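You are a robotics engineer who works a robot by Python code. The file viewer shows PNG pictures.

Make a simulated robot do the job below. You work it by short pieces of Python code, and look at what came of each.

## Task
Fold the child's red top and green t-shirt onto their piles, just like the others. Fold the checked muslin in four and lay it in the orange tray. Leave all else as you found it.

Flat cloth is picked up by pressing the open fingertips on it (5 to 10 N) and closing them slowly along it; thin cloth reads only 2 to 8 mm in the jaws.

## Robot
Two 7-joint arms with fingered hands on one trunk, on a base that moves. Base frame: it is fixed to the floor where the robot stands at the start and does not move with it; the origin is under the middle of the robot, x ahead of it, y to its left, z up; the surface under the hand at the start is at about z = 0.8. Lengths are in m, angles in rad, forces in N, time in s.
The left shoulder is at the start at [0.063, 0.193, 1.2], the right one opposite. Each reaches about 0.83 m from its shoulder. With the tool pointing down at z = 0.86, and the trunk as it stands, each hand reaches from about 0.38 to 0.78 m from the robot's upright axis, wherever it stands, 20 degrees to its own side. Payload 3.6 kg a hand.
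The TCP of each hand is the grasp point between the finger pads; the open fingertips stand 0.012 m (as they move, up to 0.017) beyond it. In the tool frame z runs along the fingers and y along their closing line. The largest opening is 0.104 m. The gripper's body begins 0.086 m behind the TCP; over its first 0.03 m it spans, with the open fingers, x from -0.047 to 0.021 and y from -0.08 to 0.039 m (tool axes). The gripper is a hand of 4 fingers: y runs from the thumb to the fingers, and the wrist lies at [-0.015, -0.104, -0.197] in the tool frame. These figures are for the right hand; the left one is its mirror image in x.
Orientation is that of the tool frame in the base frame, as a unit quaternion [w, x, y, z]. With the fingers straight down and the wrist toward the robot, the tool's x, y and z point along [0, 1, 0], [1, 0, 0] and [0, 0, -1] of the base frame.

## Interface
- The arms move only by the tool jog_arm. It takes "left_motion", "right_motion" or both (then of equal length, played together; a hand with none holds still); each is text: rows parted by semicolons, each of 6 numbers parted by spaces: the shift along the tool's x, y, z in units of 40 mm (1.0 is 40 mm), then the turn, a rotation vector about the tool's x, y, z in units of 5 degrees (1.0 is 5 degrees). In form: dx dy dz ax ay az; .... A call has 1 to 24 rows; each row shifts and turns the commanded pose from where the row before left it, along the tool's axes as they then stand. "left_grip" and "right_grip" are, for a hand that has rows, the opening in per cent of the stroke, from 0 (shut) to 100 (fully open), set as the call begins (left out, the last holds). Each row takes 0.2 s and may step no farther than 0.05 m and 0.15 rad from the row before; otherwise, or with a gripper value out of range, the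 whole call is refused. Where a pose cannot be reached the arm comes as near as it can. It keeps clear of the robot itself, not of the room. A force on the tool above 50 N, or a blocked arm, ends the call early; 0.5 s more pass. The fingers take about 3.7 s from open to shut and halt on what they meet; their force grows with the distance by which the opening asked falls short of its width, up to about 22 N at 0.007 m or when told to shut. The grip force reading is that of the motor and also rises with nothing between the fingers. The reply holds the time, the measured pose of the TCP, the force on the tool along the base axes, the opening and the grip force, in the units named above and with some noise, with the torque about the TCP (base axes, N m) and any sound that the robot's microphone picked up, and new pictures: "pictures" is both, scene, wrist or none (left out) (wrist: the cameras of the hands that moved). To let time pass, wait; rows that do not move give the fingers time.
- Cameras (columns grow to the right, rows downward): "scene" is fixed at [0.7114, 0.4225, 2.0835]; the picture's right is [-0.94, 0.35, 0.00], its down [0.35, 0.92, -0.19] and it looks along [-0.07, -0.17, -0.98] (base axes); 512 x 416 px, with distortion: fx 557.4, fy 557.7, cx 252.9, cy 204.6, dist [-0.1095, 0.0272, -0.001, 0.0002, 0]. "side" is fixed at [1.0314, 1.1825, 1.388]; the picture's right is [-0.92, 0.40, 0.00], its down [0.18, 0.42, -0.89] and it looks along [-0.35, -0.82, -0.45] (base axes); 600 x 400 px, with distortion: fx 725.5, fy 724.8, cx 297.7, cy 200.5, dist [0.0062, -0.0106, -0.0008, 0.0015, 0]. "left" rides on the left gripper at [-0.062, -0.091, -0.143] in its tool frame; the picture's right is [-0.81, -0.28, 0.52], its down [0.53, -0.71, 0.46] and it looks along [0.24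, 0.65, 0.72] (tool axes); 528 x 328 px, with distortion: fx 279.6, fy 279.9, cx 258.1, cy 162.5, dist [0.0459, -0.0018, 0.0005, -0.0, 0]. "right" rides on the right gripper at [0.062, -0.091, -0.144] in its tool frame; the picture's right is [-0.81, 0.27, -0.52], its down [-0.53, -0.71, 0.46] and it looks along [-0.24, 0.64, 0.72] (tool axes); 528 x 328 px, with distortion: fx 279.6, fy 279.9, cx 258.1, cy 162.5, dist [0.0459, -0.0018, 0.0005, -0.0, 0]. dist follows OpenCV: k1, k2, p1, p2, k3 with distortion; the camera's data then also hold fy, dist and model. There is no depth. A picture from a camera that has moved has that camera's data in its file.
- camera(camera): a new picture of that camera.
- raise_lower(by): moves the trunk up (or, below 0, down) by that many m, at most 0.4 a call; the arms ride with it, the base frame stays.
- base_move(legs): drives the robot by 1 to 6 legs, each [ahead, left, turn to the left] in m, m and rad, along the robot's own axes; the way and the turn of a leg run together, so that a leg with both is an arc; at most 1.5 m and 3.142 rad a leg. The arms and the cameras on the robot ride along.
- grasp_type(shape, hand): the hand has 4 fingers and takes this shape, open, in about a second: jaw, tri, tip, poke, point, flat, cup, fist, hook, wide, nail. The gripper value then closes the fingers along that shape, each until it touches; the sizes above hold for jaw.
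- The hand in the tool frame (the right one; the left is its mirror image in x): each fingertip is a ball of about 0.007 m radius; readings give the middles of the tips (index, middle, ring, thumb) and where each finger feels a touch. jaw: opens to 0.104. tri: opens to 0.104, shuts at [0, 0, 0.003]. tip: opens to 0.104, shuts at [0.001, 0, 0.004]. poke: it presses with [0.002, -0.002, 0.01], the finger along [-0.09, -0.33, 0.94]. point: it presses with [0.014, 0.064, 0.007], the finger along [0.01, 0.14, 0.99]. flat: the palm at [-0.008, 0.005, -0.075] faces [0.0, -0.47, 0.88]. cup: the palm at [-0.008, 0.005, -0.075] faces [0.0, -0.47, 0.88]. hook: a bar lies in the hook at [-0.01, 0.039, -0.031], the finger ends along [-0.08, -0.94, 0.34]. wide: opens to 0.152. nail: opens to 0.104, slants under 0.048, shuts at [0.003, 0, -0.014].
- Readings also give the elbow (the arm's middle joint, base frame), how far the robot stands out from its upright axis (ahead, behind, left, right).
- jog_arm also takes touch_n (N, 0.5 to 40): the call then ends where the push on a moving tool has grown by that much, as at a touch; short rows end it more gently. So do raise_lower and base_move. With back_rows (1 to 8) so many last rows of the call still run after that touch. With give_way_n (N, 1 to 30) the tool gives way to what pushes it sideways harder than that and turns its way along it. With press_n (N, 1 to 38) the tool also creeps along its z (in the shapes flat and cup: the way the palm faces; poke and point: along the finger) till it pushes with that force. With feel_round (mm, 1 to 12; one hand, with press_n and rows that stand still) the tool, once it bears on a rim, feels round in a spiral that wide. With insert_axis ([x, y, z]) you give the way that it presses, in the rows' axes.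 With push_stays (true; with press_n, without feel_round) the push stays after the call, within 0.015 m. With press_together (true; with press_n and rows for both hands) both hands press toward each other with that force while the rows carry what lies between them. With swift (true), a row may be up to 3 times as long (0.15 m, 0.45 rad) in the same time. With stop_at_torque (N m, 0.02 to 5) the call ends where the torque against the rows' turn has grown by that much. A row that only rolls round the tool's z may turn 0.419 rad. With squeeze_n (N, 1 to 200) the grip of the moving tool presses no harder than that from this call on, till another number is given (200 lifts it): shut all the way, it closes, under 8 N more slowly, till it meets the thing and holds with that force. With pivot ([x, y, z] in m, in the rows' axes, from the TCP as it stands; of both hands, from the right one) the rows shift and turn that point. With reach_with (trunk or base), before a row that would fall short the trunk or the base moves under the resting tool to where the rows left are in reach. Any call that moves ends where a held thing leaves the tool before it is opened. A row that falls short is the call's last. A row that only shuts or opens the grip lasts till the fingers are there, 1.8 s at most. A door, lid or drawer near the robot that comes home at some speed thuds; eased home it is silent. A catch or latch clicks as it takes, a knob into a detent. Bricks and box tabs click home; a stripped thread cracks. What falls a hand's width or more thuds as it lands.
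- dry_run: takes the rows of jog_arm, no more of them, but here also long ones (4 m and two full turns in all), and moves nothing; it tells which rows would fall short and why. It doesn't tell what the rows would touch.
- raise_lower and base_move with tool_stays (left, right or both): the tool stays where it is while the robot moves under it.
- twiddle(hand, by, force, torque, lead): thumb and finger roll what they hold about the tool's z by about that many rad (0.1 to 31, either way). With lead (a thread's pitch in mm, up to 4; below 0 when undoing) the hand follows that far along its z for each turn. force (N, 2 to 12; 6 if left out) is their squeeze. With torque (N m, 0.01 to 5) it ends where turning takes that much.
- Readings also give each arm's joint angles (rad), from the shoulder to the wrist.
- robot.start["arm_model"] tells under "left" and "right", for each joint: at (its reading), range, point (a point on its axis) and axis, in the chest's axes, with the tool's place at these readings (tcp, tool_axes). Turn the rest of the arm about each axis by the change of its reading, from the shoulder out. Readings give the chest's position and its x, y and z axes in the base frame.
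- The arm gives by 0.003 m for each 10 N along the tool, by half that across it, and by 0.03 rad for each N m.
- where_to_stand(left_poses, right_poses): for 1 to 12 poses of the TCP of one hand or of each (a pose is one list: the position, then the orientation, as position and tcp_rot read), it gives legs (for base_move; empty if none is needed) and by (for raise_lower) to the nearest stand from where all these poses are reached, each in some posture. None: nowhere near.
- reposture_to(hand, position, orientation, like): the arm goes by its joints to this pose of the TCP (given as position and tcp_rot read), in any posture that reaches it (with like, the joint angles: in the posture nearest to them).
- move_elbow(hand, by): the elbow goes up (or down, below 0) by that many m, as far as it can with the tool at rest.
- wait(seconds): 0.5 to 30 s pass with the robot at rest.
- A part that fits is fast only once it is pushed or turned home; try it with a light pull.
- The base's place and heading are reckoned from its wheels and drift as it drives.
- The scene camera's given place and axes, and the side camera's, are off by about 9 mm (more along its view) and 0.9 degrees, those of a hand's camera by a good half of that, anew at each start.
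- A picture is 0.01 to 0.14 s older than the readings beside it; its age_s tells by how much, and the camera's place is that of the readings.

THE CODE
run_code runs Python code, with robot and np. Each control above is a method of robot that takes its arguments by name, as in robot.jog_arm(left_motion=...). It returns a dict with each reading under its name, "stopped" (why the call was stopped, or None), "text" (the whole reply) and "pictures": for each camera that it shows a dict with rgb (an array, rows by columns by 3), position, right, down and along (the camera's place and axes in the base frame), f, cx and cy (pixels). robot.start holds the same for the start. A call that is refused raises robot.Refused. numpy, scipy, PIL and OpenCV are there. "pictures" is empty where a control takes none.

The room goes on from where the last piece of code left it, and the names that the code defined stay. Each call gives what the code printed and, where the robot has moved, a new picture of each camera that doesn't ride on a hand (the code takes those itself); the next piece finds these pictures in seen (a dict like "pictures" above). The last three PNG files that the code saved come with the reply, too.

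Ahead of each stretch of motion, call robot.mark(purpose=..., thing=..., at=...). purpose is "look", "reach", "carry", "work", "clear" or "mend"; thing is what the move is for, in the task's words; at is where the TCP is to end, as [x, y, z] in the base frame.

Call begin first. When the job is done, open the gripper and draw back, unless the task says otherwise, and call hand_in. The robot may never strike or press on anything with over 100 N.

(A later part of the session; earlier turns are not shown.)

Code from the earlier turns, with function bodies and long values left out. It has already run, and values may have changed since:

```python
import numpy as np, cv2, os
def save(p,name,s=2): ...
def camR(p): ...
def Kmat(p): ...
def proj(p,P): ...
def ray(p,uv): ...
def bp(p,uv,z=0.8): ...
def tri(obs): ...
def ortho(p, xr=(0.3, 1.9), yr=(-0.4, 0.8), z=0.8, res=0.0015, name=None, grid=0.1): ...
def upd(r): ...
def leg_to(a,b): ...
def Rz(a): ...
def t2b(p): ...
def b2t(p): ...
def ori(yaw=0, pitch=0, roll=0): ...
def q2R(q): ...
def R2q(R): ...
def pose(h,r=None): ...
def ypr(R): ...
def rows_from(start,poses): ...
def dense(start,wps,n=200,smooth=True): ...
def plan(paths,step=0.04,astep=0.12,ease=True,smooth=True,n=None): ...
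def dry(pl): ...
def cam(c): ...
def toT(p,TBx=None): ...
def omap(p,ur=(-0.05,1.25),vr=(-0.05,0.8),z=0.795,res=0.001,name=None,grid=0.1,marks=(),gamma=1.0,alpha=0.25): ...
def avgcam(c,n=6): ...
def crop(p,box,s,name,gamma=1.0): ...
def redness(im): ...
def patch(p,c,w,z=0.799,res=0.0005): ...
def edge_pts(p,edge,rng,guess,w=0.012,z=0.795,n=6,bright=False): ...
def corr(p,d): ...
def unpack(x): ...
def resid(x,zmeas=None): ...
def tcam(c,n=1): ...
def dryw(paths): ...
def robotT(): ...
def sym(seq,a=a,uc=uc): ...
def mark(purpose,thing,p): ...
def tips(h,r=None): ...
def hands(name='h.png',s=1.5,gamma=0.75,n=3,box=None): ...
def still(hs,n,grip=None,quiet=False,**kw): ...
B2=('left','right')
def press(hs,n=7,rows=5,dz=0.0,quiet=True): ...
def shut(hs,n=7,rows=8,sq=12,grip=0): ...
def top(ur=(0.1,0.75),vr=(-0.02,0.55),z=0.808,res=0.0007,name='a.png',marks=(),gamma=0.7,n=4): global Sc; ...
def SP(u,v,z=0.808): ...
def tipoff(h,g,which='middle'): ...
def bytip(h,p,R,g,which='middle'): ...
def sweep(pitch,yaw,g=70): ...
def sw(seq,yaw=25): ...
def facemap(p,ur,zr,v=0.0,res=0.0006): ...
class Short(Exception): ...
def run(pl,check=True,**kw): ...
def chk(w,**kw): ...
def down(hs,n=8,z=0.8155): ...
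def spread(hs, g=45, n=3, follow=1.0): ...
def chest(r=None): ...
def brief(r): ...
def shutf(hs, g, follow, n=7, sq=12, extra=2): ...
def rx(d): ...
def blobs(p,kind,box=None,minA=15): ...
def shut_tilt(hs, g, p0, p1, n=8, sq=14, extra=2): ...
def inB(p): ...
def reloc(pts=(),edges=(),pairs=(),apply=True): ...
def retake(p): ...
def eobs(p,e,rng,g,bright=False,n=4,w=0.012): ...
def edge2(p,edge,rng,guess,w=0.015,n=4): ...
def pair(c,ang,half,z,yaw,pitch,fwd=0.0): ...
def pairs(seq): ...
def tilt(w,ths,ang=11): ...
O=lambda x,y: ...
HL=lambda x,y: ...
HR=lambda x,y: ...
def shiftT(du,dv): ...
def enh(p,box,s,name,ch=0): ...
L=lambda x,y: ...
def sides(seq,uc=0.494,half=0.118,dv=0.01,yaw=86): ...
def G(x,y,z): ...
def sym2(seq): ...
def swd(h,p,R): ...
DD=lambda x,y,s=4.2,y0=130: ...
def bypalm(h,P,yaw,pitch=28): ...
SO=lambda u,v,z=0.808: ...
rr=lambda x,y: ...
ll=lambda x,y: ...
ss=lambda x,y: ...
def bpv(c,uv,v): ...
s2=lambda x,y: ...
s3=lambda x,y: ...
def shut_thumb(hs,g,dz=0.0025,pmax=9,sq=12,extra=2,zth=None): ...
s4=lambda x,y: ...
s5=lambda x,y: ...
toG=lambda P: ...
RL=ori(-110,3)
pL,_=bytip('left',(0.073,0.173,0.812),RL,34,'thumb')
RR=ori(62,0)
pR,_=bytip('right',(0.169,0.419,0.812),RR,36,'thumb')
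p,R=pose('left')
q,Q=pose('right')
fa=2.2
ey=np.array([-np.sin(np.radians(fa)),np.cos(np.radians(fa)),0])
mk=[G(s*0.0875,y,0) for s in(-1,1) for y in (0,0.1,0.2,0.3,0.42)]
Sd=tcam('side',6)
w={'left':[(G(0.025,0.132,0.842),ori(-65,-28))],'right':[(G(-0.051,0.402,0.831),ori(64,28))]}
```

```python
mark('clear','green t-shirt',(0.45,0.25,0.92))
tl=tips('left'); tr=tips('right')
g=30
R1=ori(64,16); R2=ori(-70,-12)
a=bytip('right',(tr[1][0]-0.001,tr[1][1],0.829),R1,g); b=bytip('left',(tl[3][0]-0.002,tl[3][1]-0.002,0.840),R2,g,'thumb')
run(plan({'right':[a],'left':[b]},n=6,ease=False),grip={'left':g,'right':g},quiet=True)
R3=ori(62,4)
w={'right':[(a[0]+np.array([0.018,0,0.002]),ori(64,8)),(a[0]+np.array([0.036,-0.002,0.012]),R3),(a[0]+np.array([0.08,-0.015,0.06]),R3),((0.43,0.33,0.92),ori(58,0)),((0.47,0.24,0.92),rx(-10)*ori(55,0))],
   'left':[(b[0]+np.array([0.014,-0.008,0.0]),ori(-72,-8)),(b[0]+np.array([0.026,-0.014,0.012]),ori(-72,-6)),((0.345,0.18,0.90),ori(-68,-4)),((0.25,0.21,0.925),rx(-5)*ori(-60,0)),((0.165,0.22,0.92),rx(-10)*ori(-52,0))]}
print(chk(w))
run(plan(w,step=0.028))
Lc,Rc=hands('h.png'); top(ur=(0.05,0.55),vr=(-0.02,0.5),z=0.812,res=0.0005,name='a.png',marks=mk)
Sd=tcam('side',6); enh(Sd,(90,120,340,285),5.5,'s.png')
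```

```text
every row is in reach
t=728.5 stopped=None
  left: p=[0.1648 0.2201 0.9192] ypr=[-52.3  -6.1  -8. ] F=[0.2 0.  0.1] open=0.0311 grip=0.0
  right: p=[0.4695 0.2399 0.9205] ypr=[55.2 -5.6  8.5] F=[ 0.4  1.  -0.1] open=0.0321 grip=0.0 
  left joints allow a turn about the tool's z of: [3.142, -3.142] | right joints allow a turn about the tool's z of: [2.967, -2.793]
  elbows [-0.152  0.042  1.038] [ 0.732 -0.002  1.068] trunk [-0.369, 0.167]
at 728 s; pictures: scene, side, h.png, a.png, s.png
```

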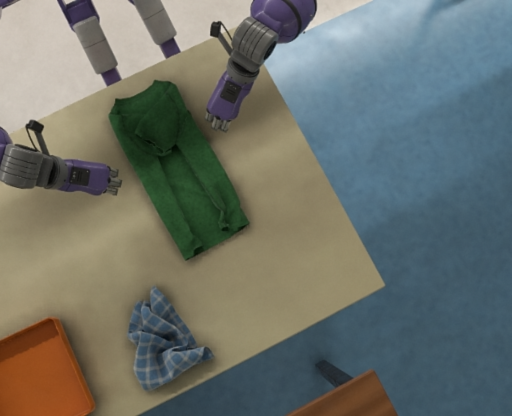

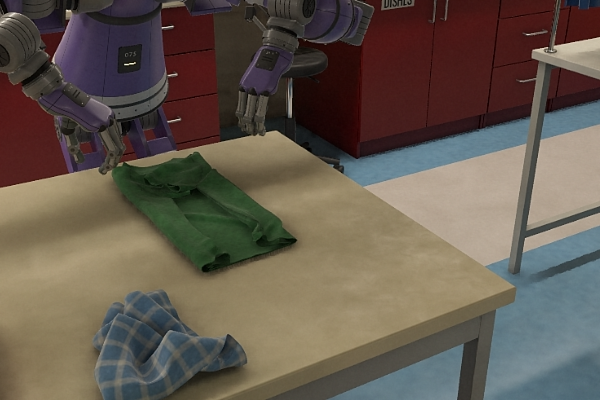

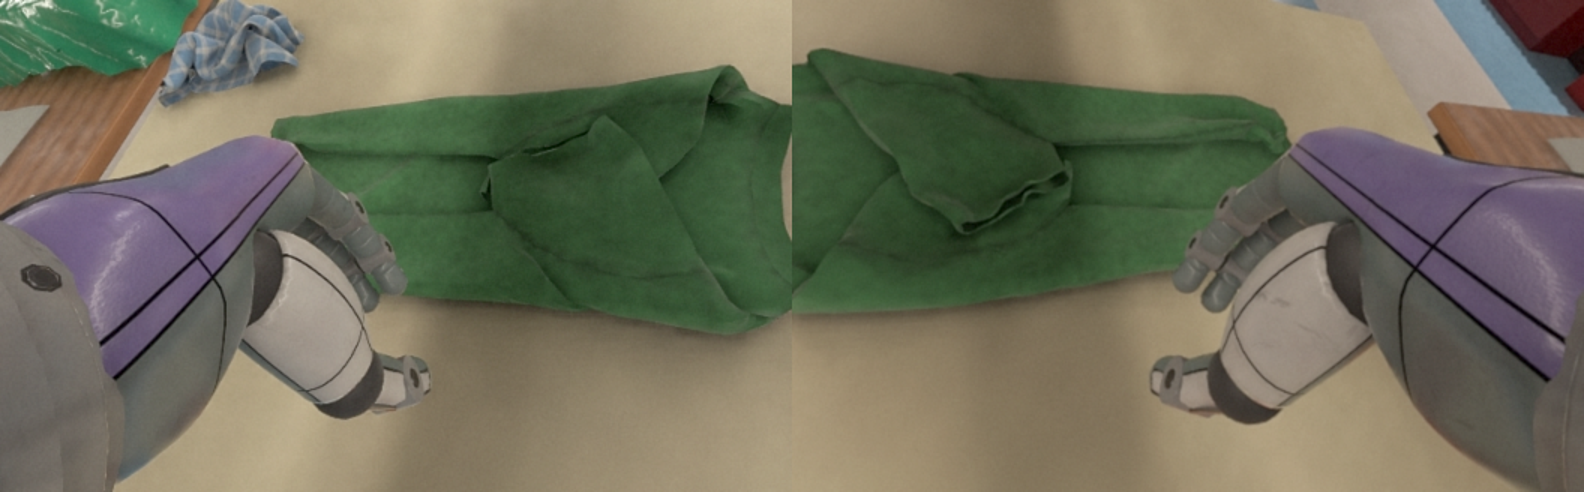

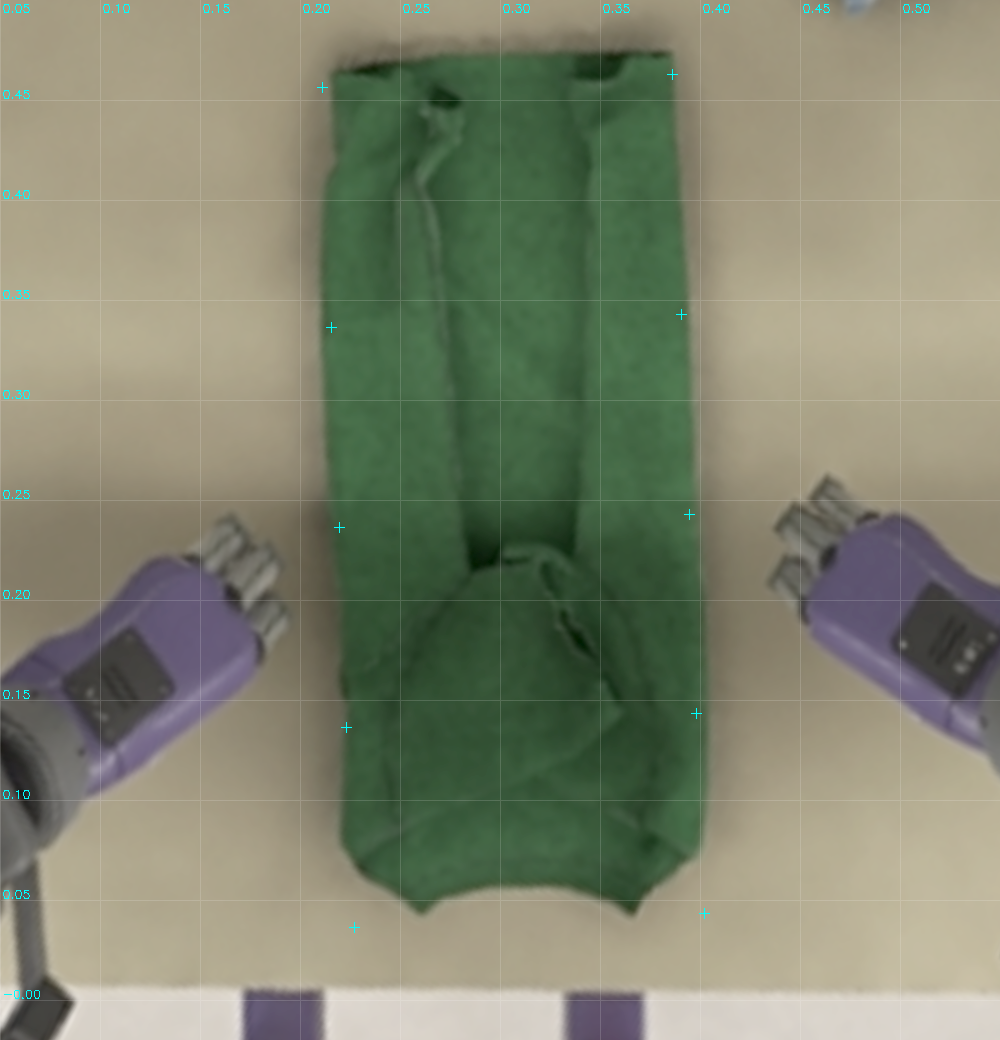

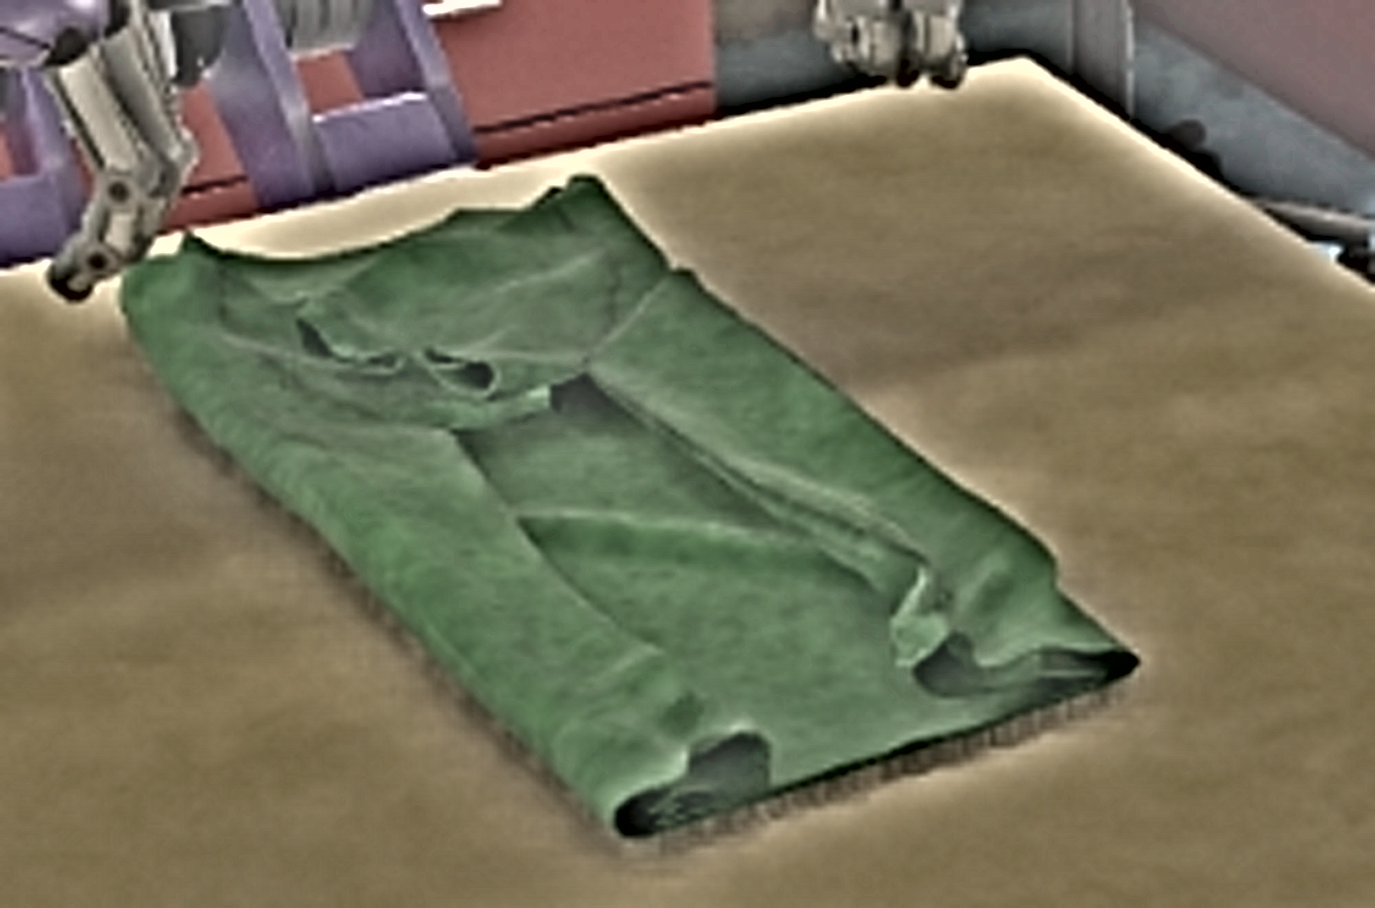

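```python
N0=np.array([0.3115,0.043,0]); fa=1.6; ey=np.array([-np.sin(np.radians(fa)),np.cos(np.radians(fa)),0]); ex=np.array([ey[1],-ey[0],0])
mark('reach','green t-shirt',G(0.085,0.03,0.816))
r=upd(robot.base_move(legs=[[-0.052,-0.048,0]])); print(robotT(),r['stopped'],[np.round(pose(h)[0],3) for h in B2])
w=sym2([(0.115,0.085,0.90,52,3,-9),(0.096,0.028,0.865,52,6,-7)])
print(chk(w),[[swd(h,*x) for x in w[h]] for h in w])
run(plan(w,step=0.03),grip={'left':40,'right':40})
Lc,Rc=hands('h.png',n=5); top(ur=(0.1,0.52),vr=(-0.04,0.3),z=0.812,res=0.0004,name='a.png')
```

```text
(array([ 0.3181, -0.2718]), np.float64(1.7173494522764088)) None [array([0.215, 0.167, 0.919]), array([0.52 , 0.187, 0.921])]
every row is in reach [[0.302, 0.242], [0.302, 0.242]]
t=732.0 stopped=None
  left: p=[0.2148 0.0689 0.8647] ypr=[-50.3   1.3  -5.5] F=[0.  0.1 0.3] open=0.0394 grip=0.0
  right: p=[0.4063 0.0752 0.8642] ypr=[53.4  1.8  5.7] F=[ 0.1  0.9 -0.1] open=0.0413 grip=0.1 
  left joints allow a turn about the tool's z of: [3.84, 0.0] | right joints allow a turn about the tool's z of: [0.0, -3.84]
  elbows [-0.151 -0.098  1.026] [ 0.78  -0.078  1.032] trunk [-0.369, 0.167]
at 732 s; pictures: scene, side, h.png, a.png
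```

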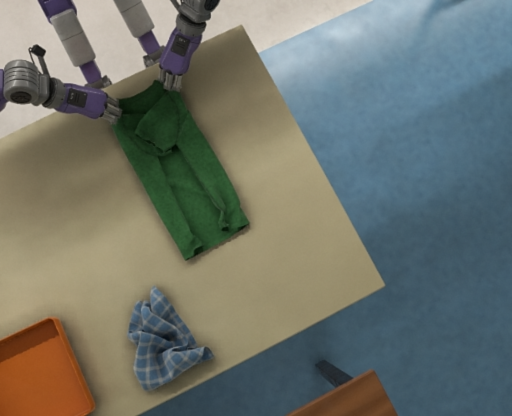

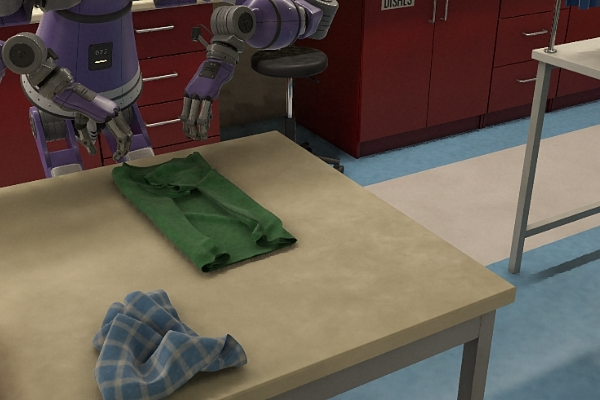

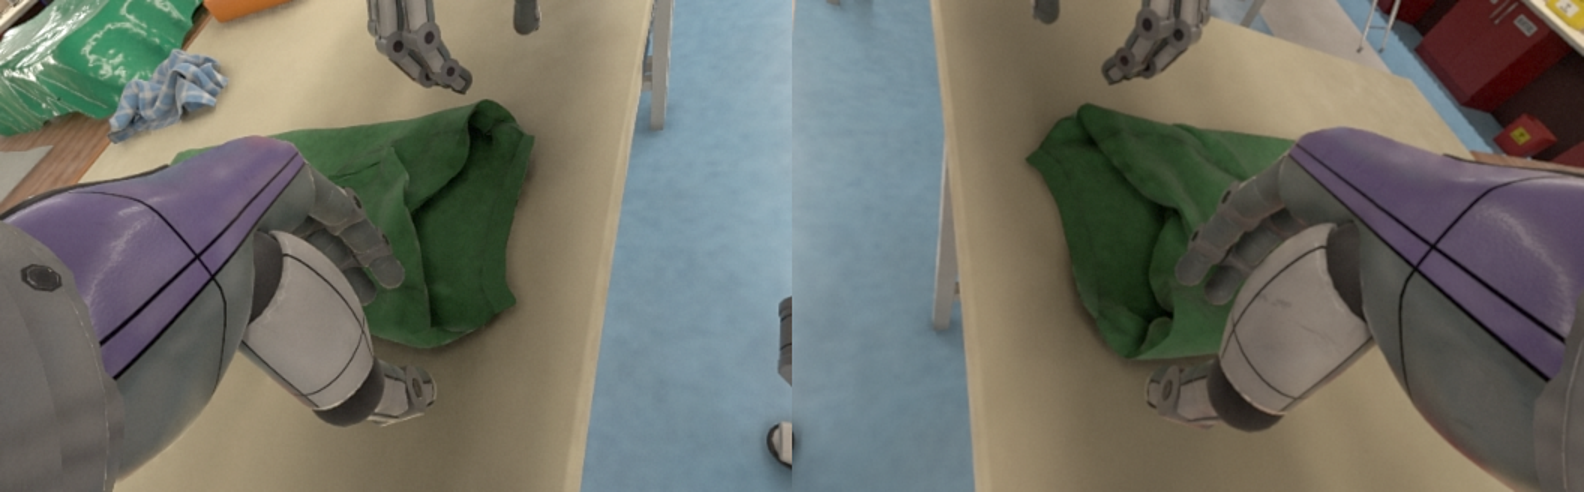

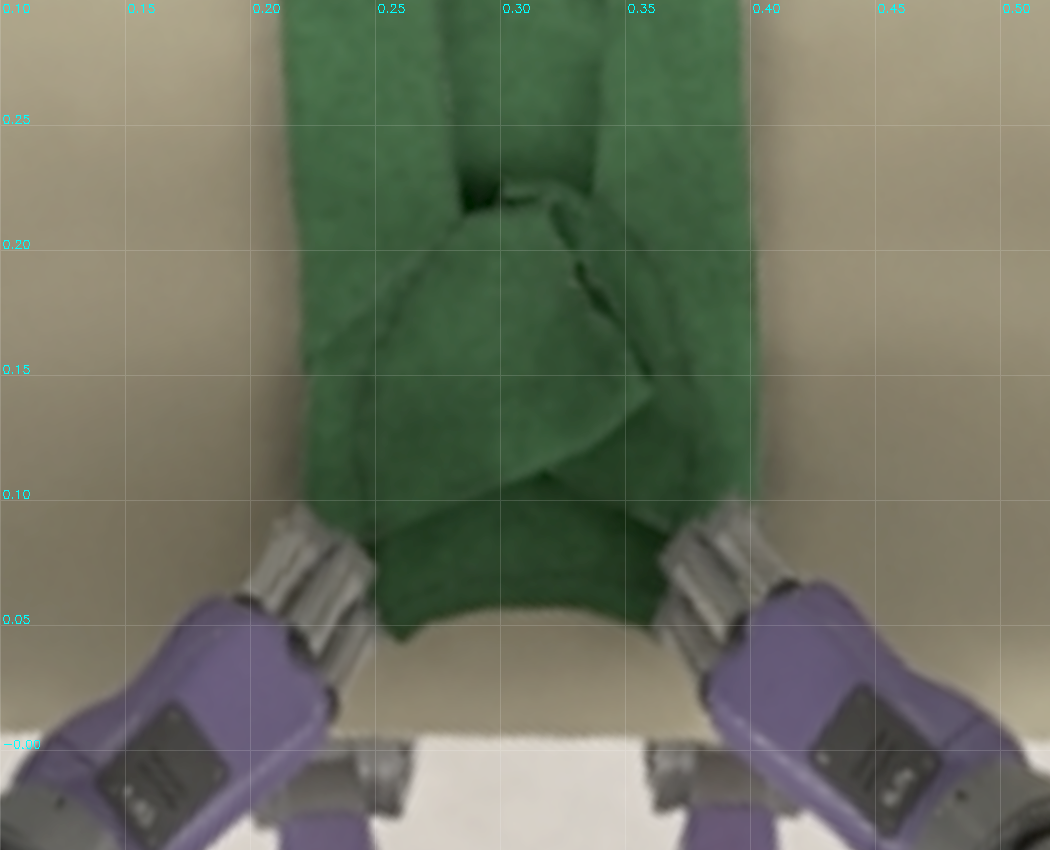

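```python
for nm,o in dict(Ltip=[HL(515,302),HR(1028,158)],Rtip=[HL(535,135),HR(1078,310)],Lcorner=[HL(432,345),HR(1083,106)],Rcorner=[HL(487,101),HR(1130,356)]).items():
    X,e=tri(o); print(nm,np.round(X,4),np.round(e,4),toG(X))
```

```text
Ltip [0.2615 0.0414 0.7995] [0.0008 0.0008] [-0.05 -0.    0.8 ]
Rtip [0.3738 0.0491 0.8126] [0.0013 0.0013] [0.062 0.004 0.813]
Lcorner [0.2238 0.0782 0.814 ] [0.0043 0.0043] [-0.087  0.038  0.814]
Rcorner [0.4016 0.0782 0.8176] [0.0104 0.0104] [0.091 0.033 0.818]
at 732 s; pictures: none, as the robot has not moved
```

```python
w=sym2([(0.089,0.036,0.843,54,7,-6),(0.0865,0.039,0.825,54,8,-5)])
print(chk(w),[[swd(h,*x) for x in w[h]] for h in w])
run(plan(w,step=0.018),quiet=True); down(B2,7,z=0.817)
for h in B2: print([toG(t).tolist() for t in tips(h)])
mark('work','green t-shirt',G(0.072,0.385,0.845))
shutf(B2,40,0.7,n=7,sq=13)
print([toG(pose(h)[0]) for h in B2])
Lc,Rc=hands('h.png')
```

```text
every row is in reach [[0.257, 0.264], [0.256, 0.264]]
press left p [0.2253 0.0795 0.8132] F [-0.9  0.4  7.2] centre of load (tool) [ 0.001 -0.025 -0.001] None
press right p [0.3948 0.0831 0.8148] F [0.9 0.9 8. ] centre of load (tool) [ 0.013 -0.032 -0.002] None
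[[-0.059, 0.05, 0.812], [-0.069, 0.065, 0.811], [-0.08, 0.078, 0.814], [-0.106, 0.022, 0.808]]
[[0.059, 0.049, 0.814], [0.068, 0.063, 0.813], [0.077, 0.076, 0.815], [0.108, 0.021, 0.809]]
shut left p [0.2379 0.0887 0.8134] open 0.0 grip 12.9 F [0.6, 0.9, 8.1] tips [[-0.0053, 0.0041, 0.005], [0.0109, 0.0054, 0.0041], [0.0275, -0.0002, 0.0003], [-0.0004, -0.0118, 0.0036]] None 
shut right p [0.3821 0.0913 0.8145] open 0.0 grip 11.9 F [-0.5, 1.1, 6.5] tips [[0.0074, 0.0052, 0.006], [-0.0111, 0.0065, 0.0027], [-0.0279, 0.0015, -0.0003], [-0.0001, -0.0096, 0.0043]] None 
[array([-0.072,  0.048,  0.813]), array([0.072, 0.046, 0.814])]
at 737 s; pictures: scene, side, h.png
```

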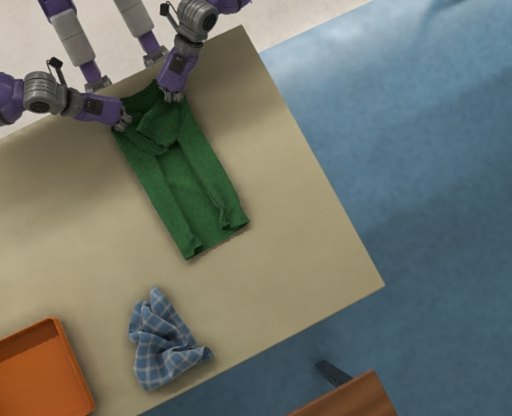

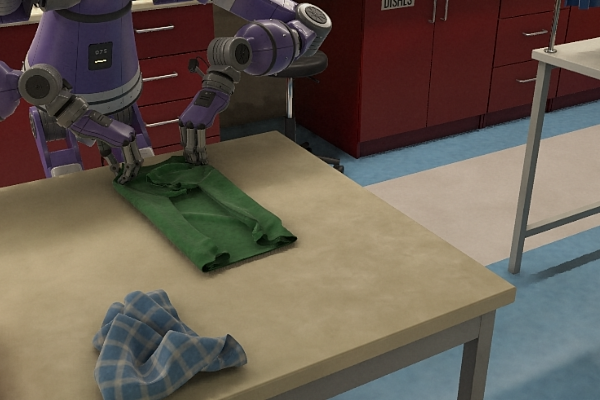

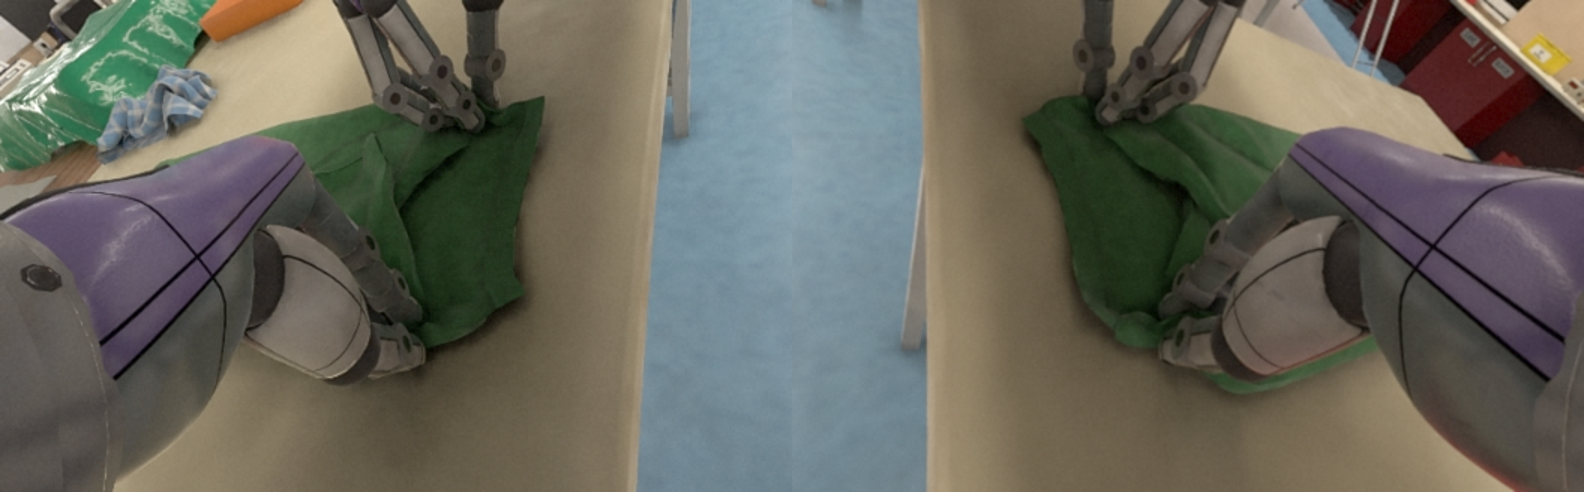

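```python
w=sym2([(0.072,0.055,0.85,54,8,-10),(0.072,0.085,0.905,54,7,-16),(0.072,0.128,0.942,54,6,-19),(0.072,0.172,0.955,54,5,-22)])
print(chk(w),[[swd(h,*x) for x in w[h]] for h in w])
run(plan(w,step=0.028))
Sd=tcam('side',4); enh(Sd,(60,60,330,285),4,'s.png')
Lc,Rc=hands('h.png')
```

```text
every row is in reach [[0.283, 0.32, 0.374, 0.431], [0.282, 0.319, 0.372, 0.429]]
t=740.0 stopped=None
  left: p=[0.2338 0.2135 0.95  ] ypr=[-52.7  -8.9 -17.9] F=[0.1 0.2 0.3] open=0.0 grip=12.9
  right: p=[0.3788 0.2179 0.9515] ypr=[56.  -7.7 18.2] F=[ 0.3  0.8 -0.4] open=0.0 grip=13.6 
  left joints allow a turn about the tool's z of: [1.571, -3.142] | right joints allow a turn about the tool's z of: [3.142, -1.571]
  elbows [-0.06   0.033  1.044] [0.685 0.051 1.047] trunk [-0.369, 0.167]
at 740 s; pictures: scene, side, s.png, h.png
```

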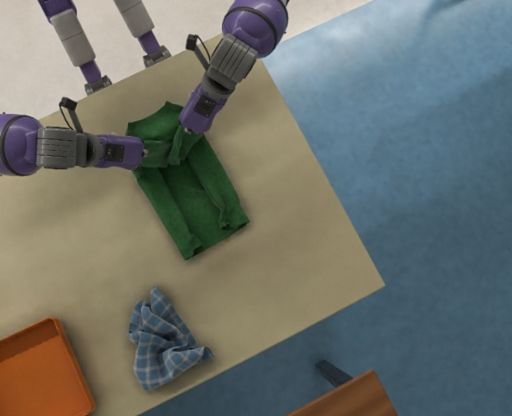

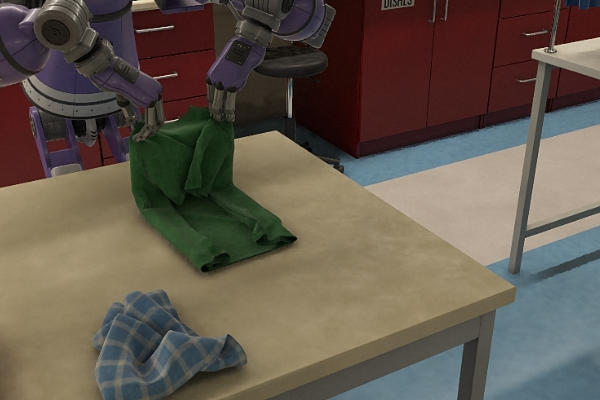

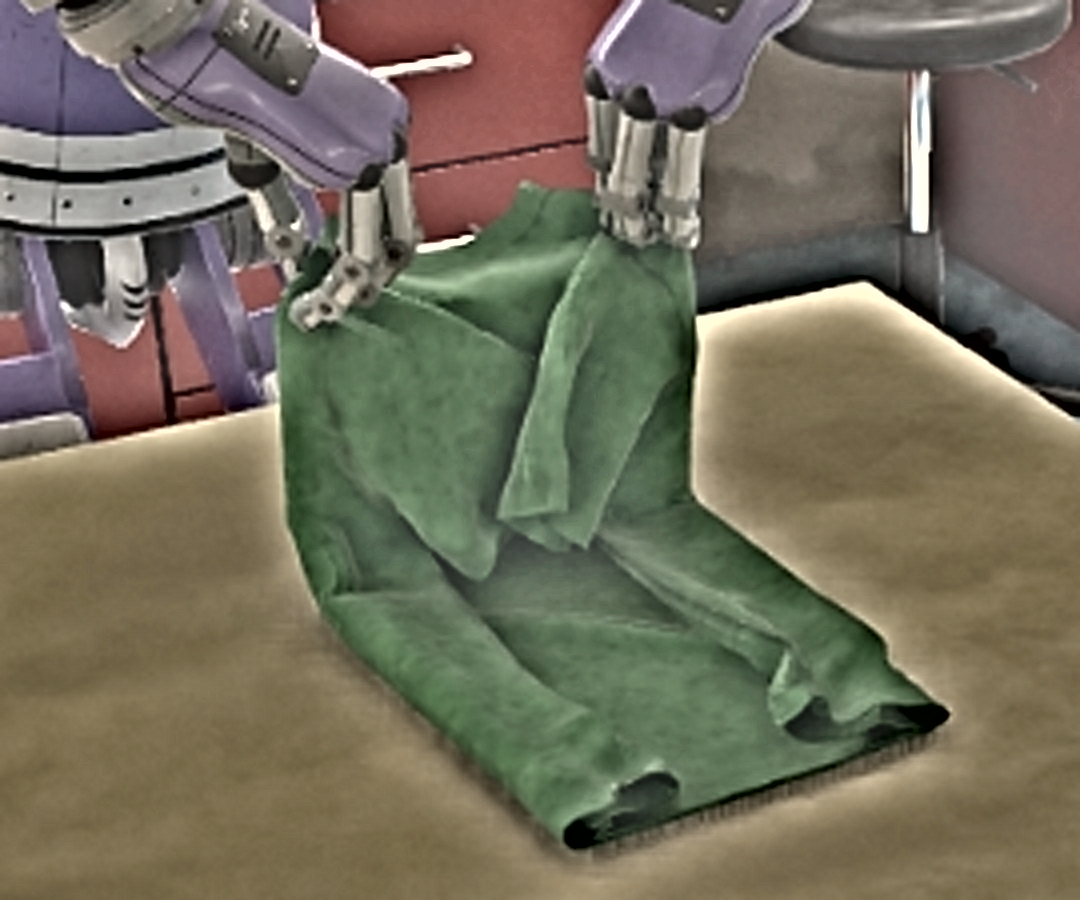

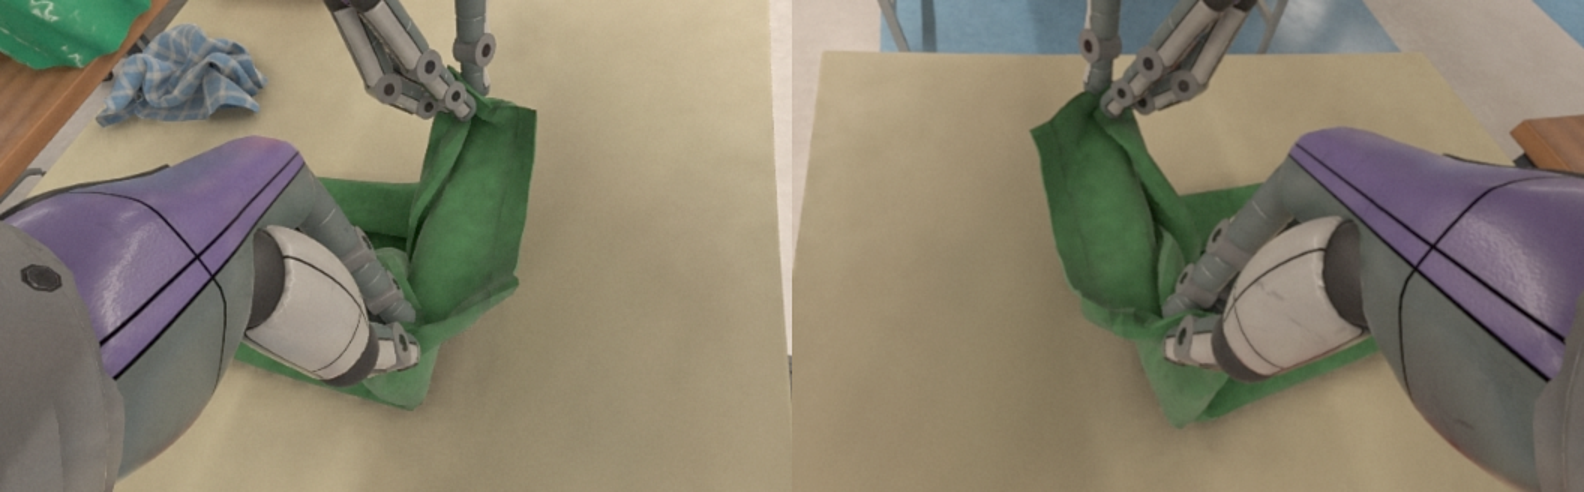

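```python
r=upd(robot.base_move(legs=[[0.105,0,0]])); print(robotT(),r['stopped'],[toG(pose(h)[0]) for h in B2])
w=sym2([(0.072,0.318,0.925,54,3,-25),(0.072,0.352,0.885,54,2,-27),(0.072,0.368,0.856,54,2,-28)])
print(chk(w),[[swd(h,*x) for x in w[h]] for h in w])
run(plan(w,step=0.024))
Lc,Rc=hands('h.png'); top(ur=(0.1,0.52),vr=(0.15,0.55),z=0.815,res=0.0004,name='a.png')
Sd=tcam('side',6); enh(Sd,(120,150,340,295),6,'s.png')
```

```text
(array([ 0.313 , -0.1671]), np.float64(1.8892367908156444)) None [array([-0.073,  0.28 ,  0.949]), array([0.072, 0.28 , 0.951])]
every row is in reach [[0.485, 0.531, 0.554], [0.483, 0.529, 0.552]]
t=743.9 stopped=None
  left: p=[0.2291 0.408  0.8559] ypr=[-54.8 -14.8 -22.5] F=[0.1 0.1 0.7] open=0.0 grip=13.1
  right: p=[0.3735 0.4117 0.8557] ypr=[ 57.8 -13.6  23.2] F=[0.8 0.9 0. ] open=0.0 grip=13.0 
  left joints allow a turn about the tool's z of: [0.349, -2.094] | right joints allow a turn about the tool's z of: [2.269, -0.349]
  elbows [0.023 0.182 1.033] [0.596 0.195 1.032] trunk [-0.37, 0.166]
at 744 s; pictures: scene, side, h.png, a.png, s.png
```

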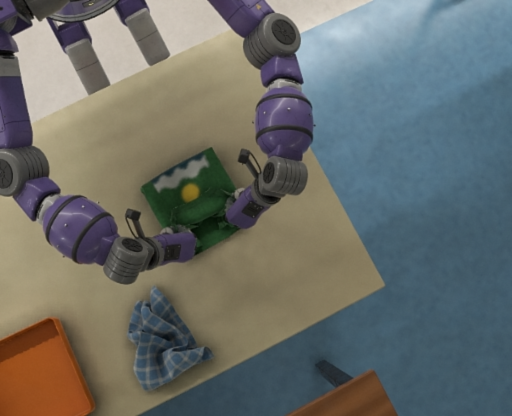

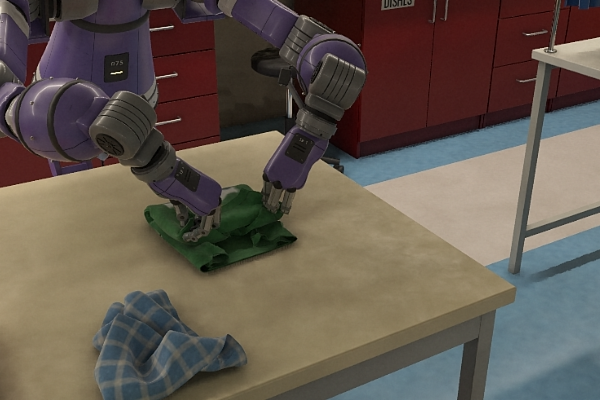

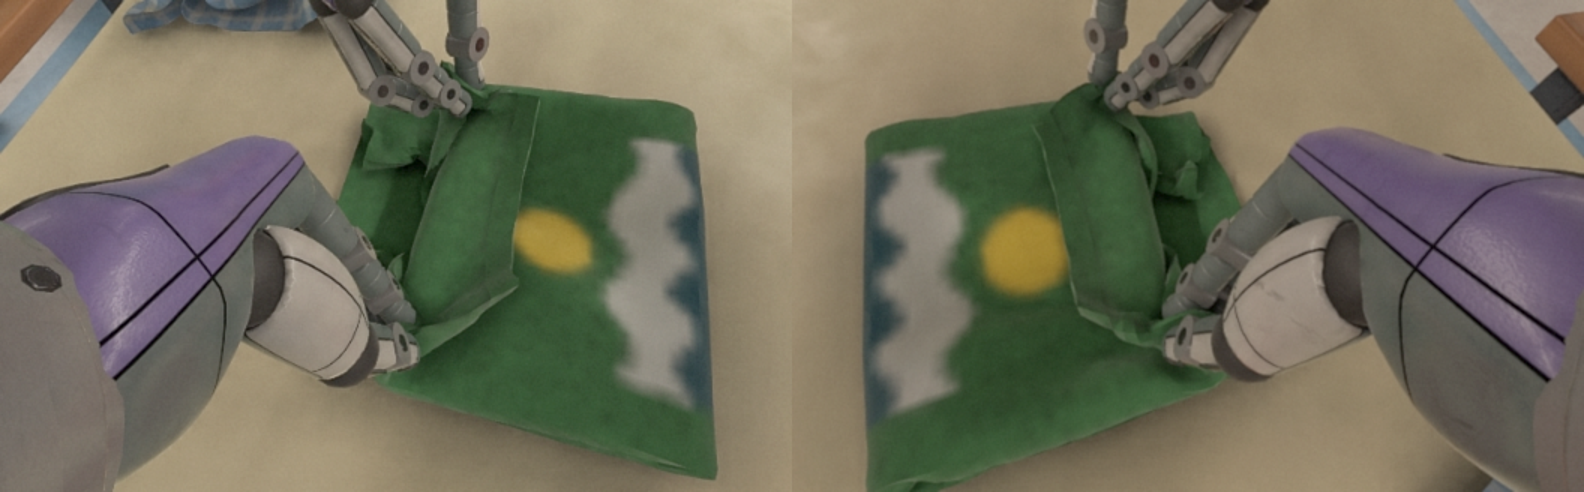

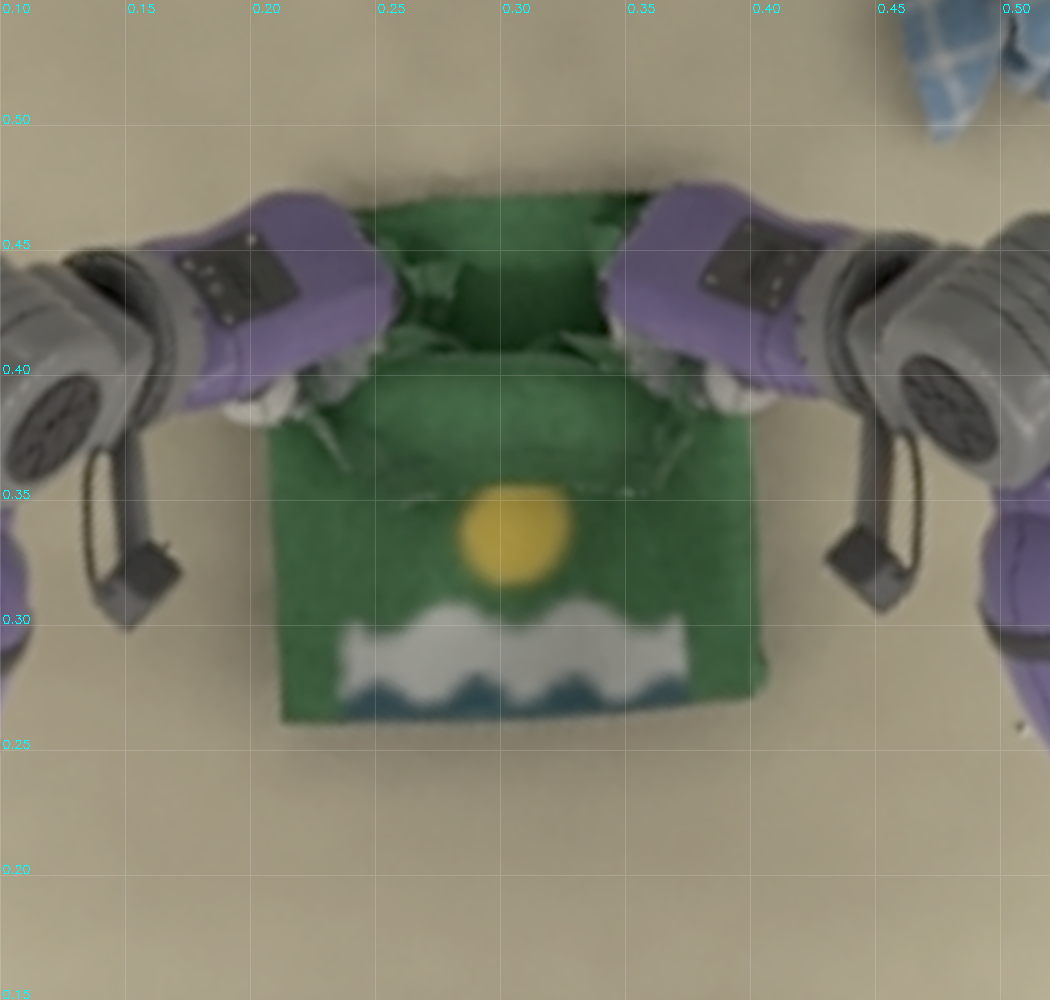

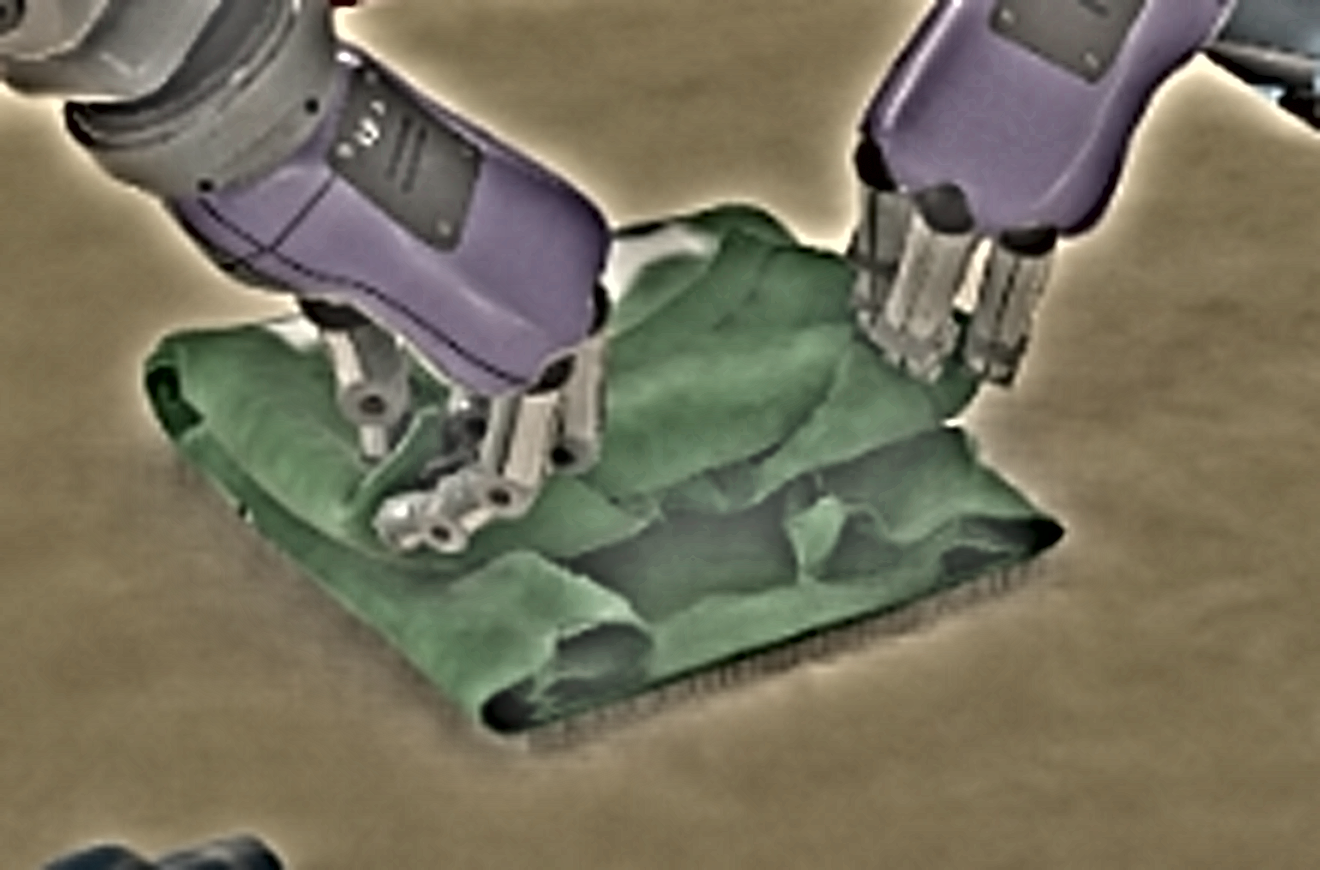

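```python
w=sym2([(0.071,0.369,0.85,50,0,-42)])
print(chk(w),[[swd(h,*x) for x in w[h]] for h in w])
run(plan(w,step=0.02,astep=0.07),quiet=True)
Sd=tcam('side',4); enh(Sd,(120,150,340,295),6,'s0.png')
mark('clear','green t-shirt',G(0.125,0.385,0.90))
w=sym2([(0.083,0.372,0.856,54,2,-36)])
run(plan(w,n=6,ease=False),grip={'left':34,'right':34},quiet=True)
w=sym2([(0.092,0.385,0.872,58,4,-27),(0.122,0.388,0.895,72,8,-10)])
print(chk(w),[[swd(h,*x) for x in w[h]] for h in w])
run(plan(w,step=0.022),grip={'left':40,'right':40})
Lc,Rc=hands('h.png'); top(ur=(0.1,0.52),vr=(0.15,0.55),z=0.815,res=0.0004,name='a.png')
Sd=tcam('side',6); enh(Sd,(120,150,340,295),6,'s.png')
```

```text
every row is in reach [[0.606], [0.603]]
every row is in reach [[0.567, 0.535], [0.566, 0.535]]
t=750.2 stopped=None
  left: p=[0.1795 0.4265 0.8954] ypr=[-69.2   4.7  -9.6] F=[0.  0.1 0.4] open=0.041 grip=0.1
  right: p=[0.4231 0.434  0.8952] ypr=[72.8  5.1  9.7] F=[ 0.4  0.8 -0.1] open=0.0418 grip=0.1 
  left joints allow a turn about the tool's z of: [0.524, -3.142] | right joints allow a turn about the tool's z of: [3.316, -0.698]
  elbows [-0.029  0.156  1.028] [0.645 0.174 1.03 ] trunk [-0.37, 0.166]
at 750 s; pictures: scene, side, h.png, a.png, s.png
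```

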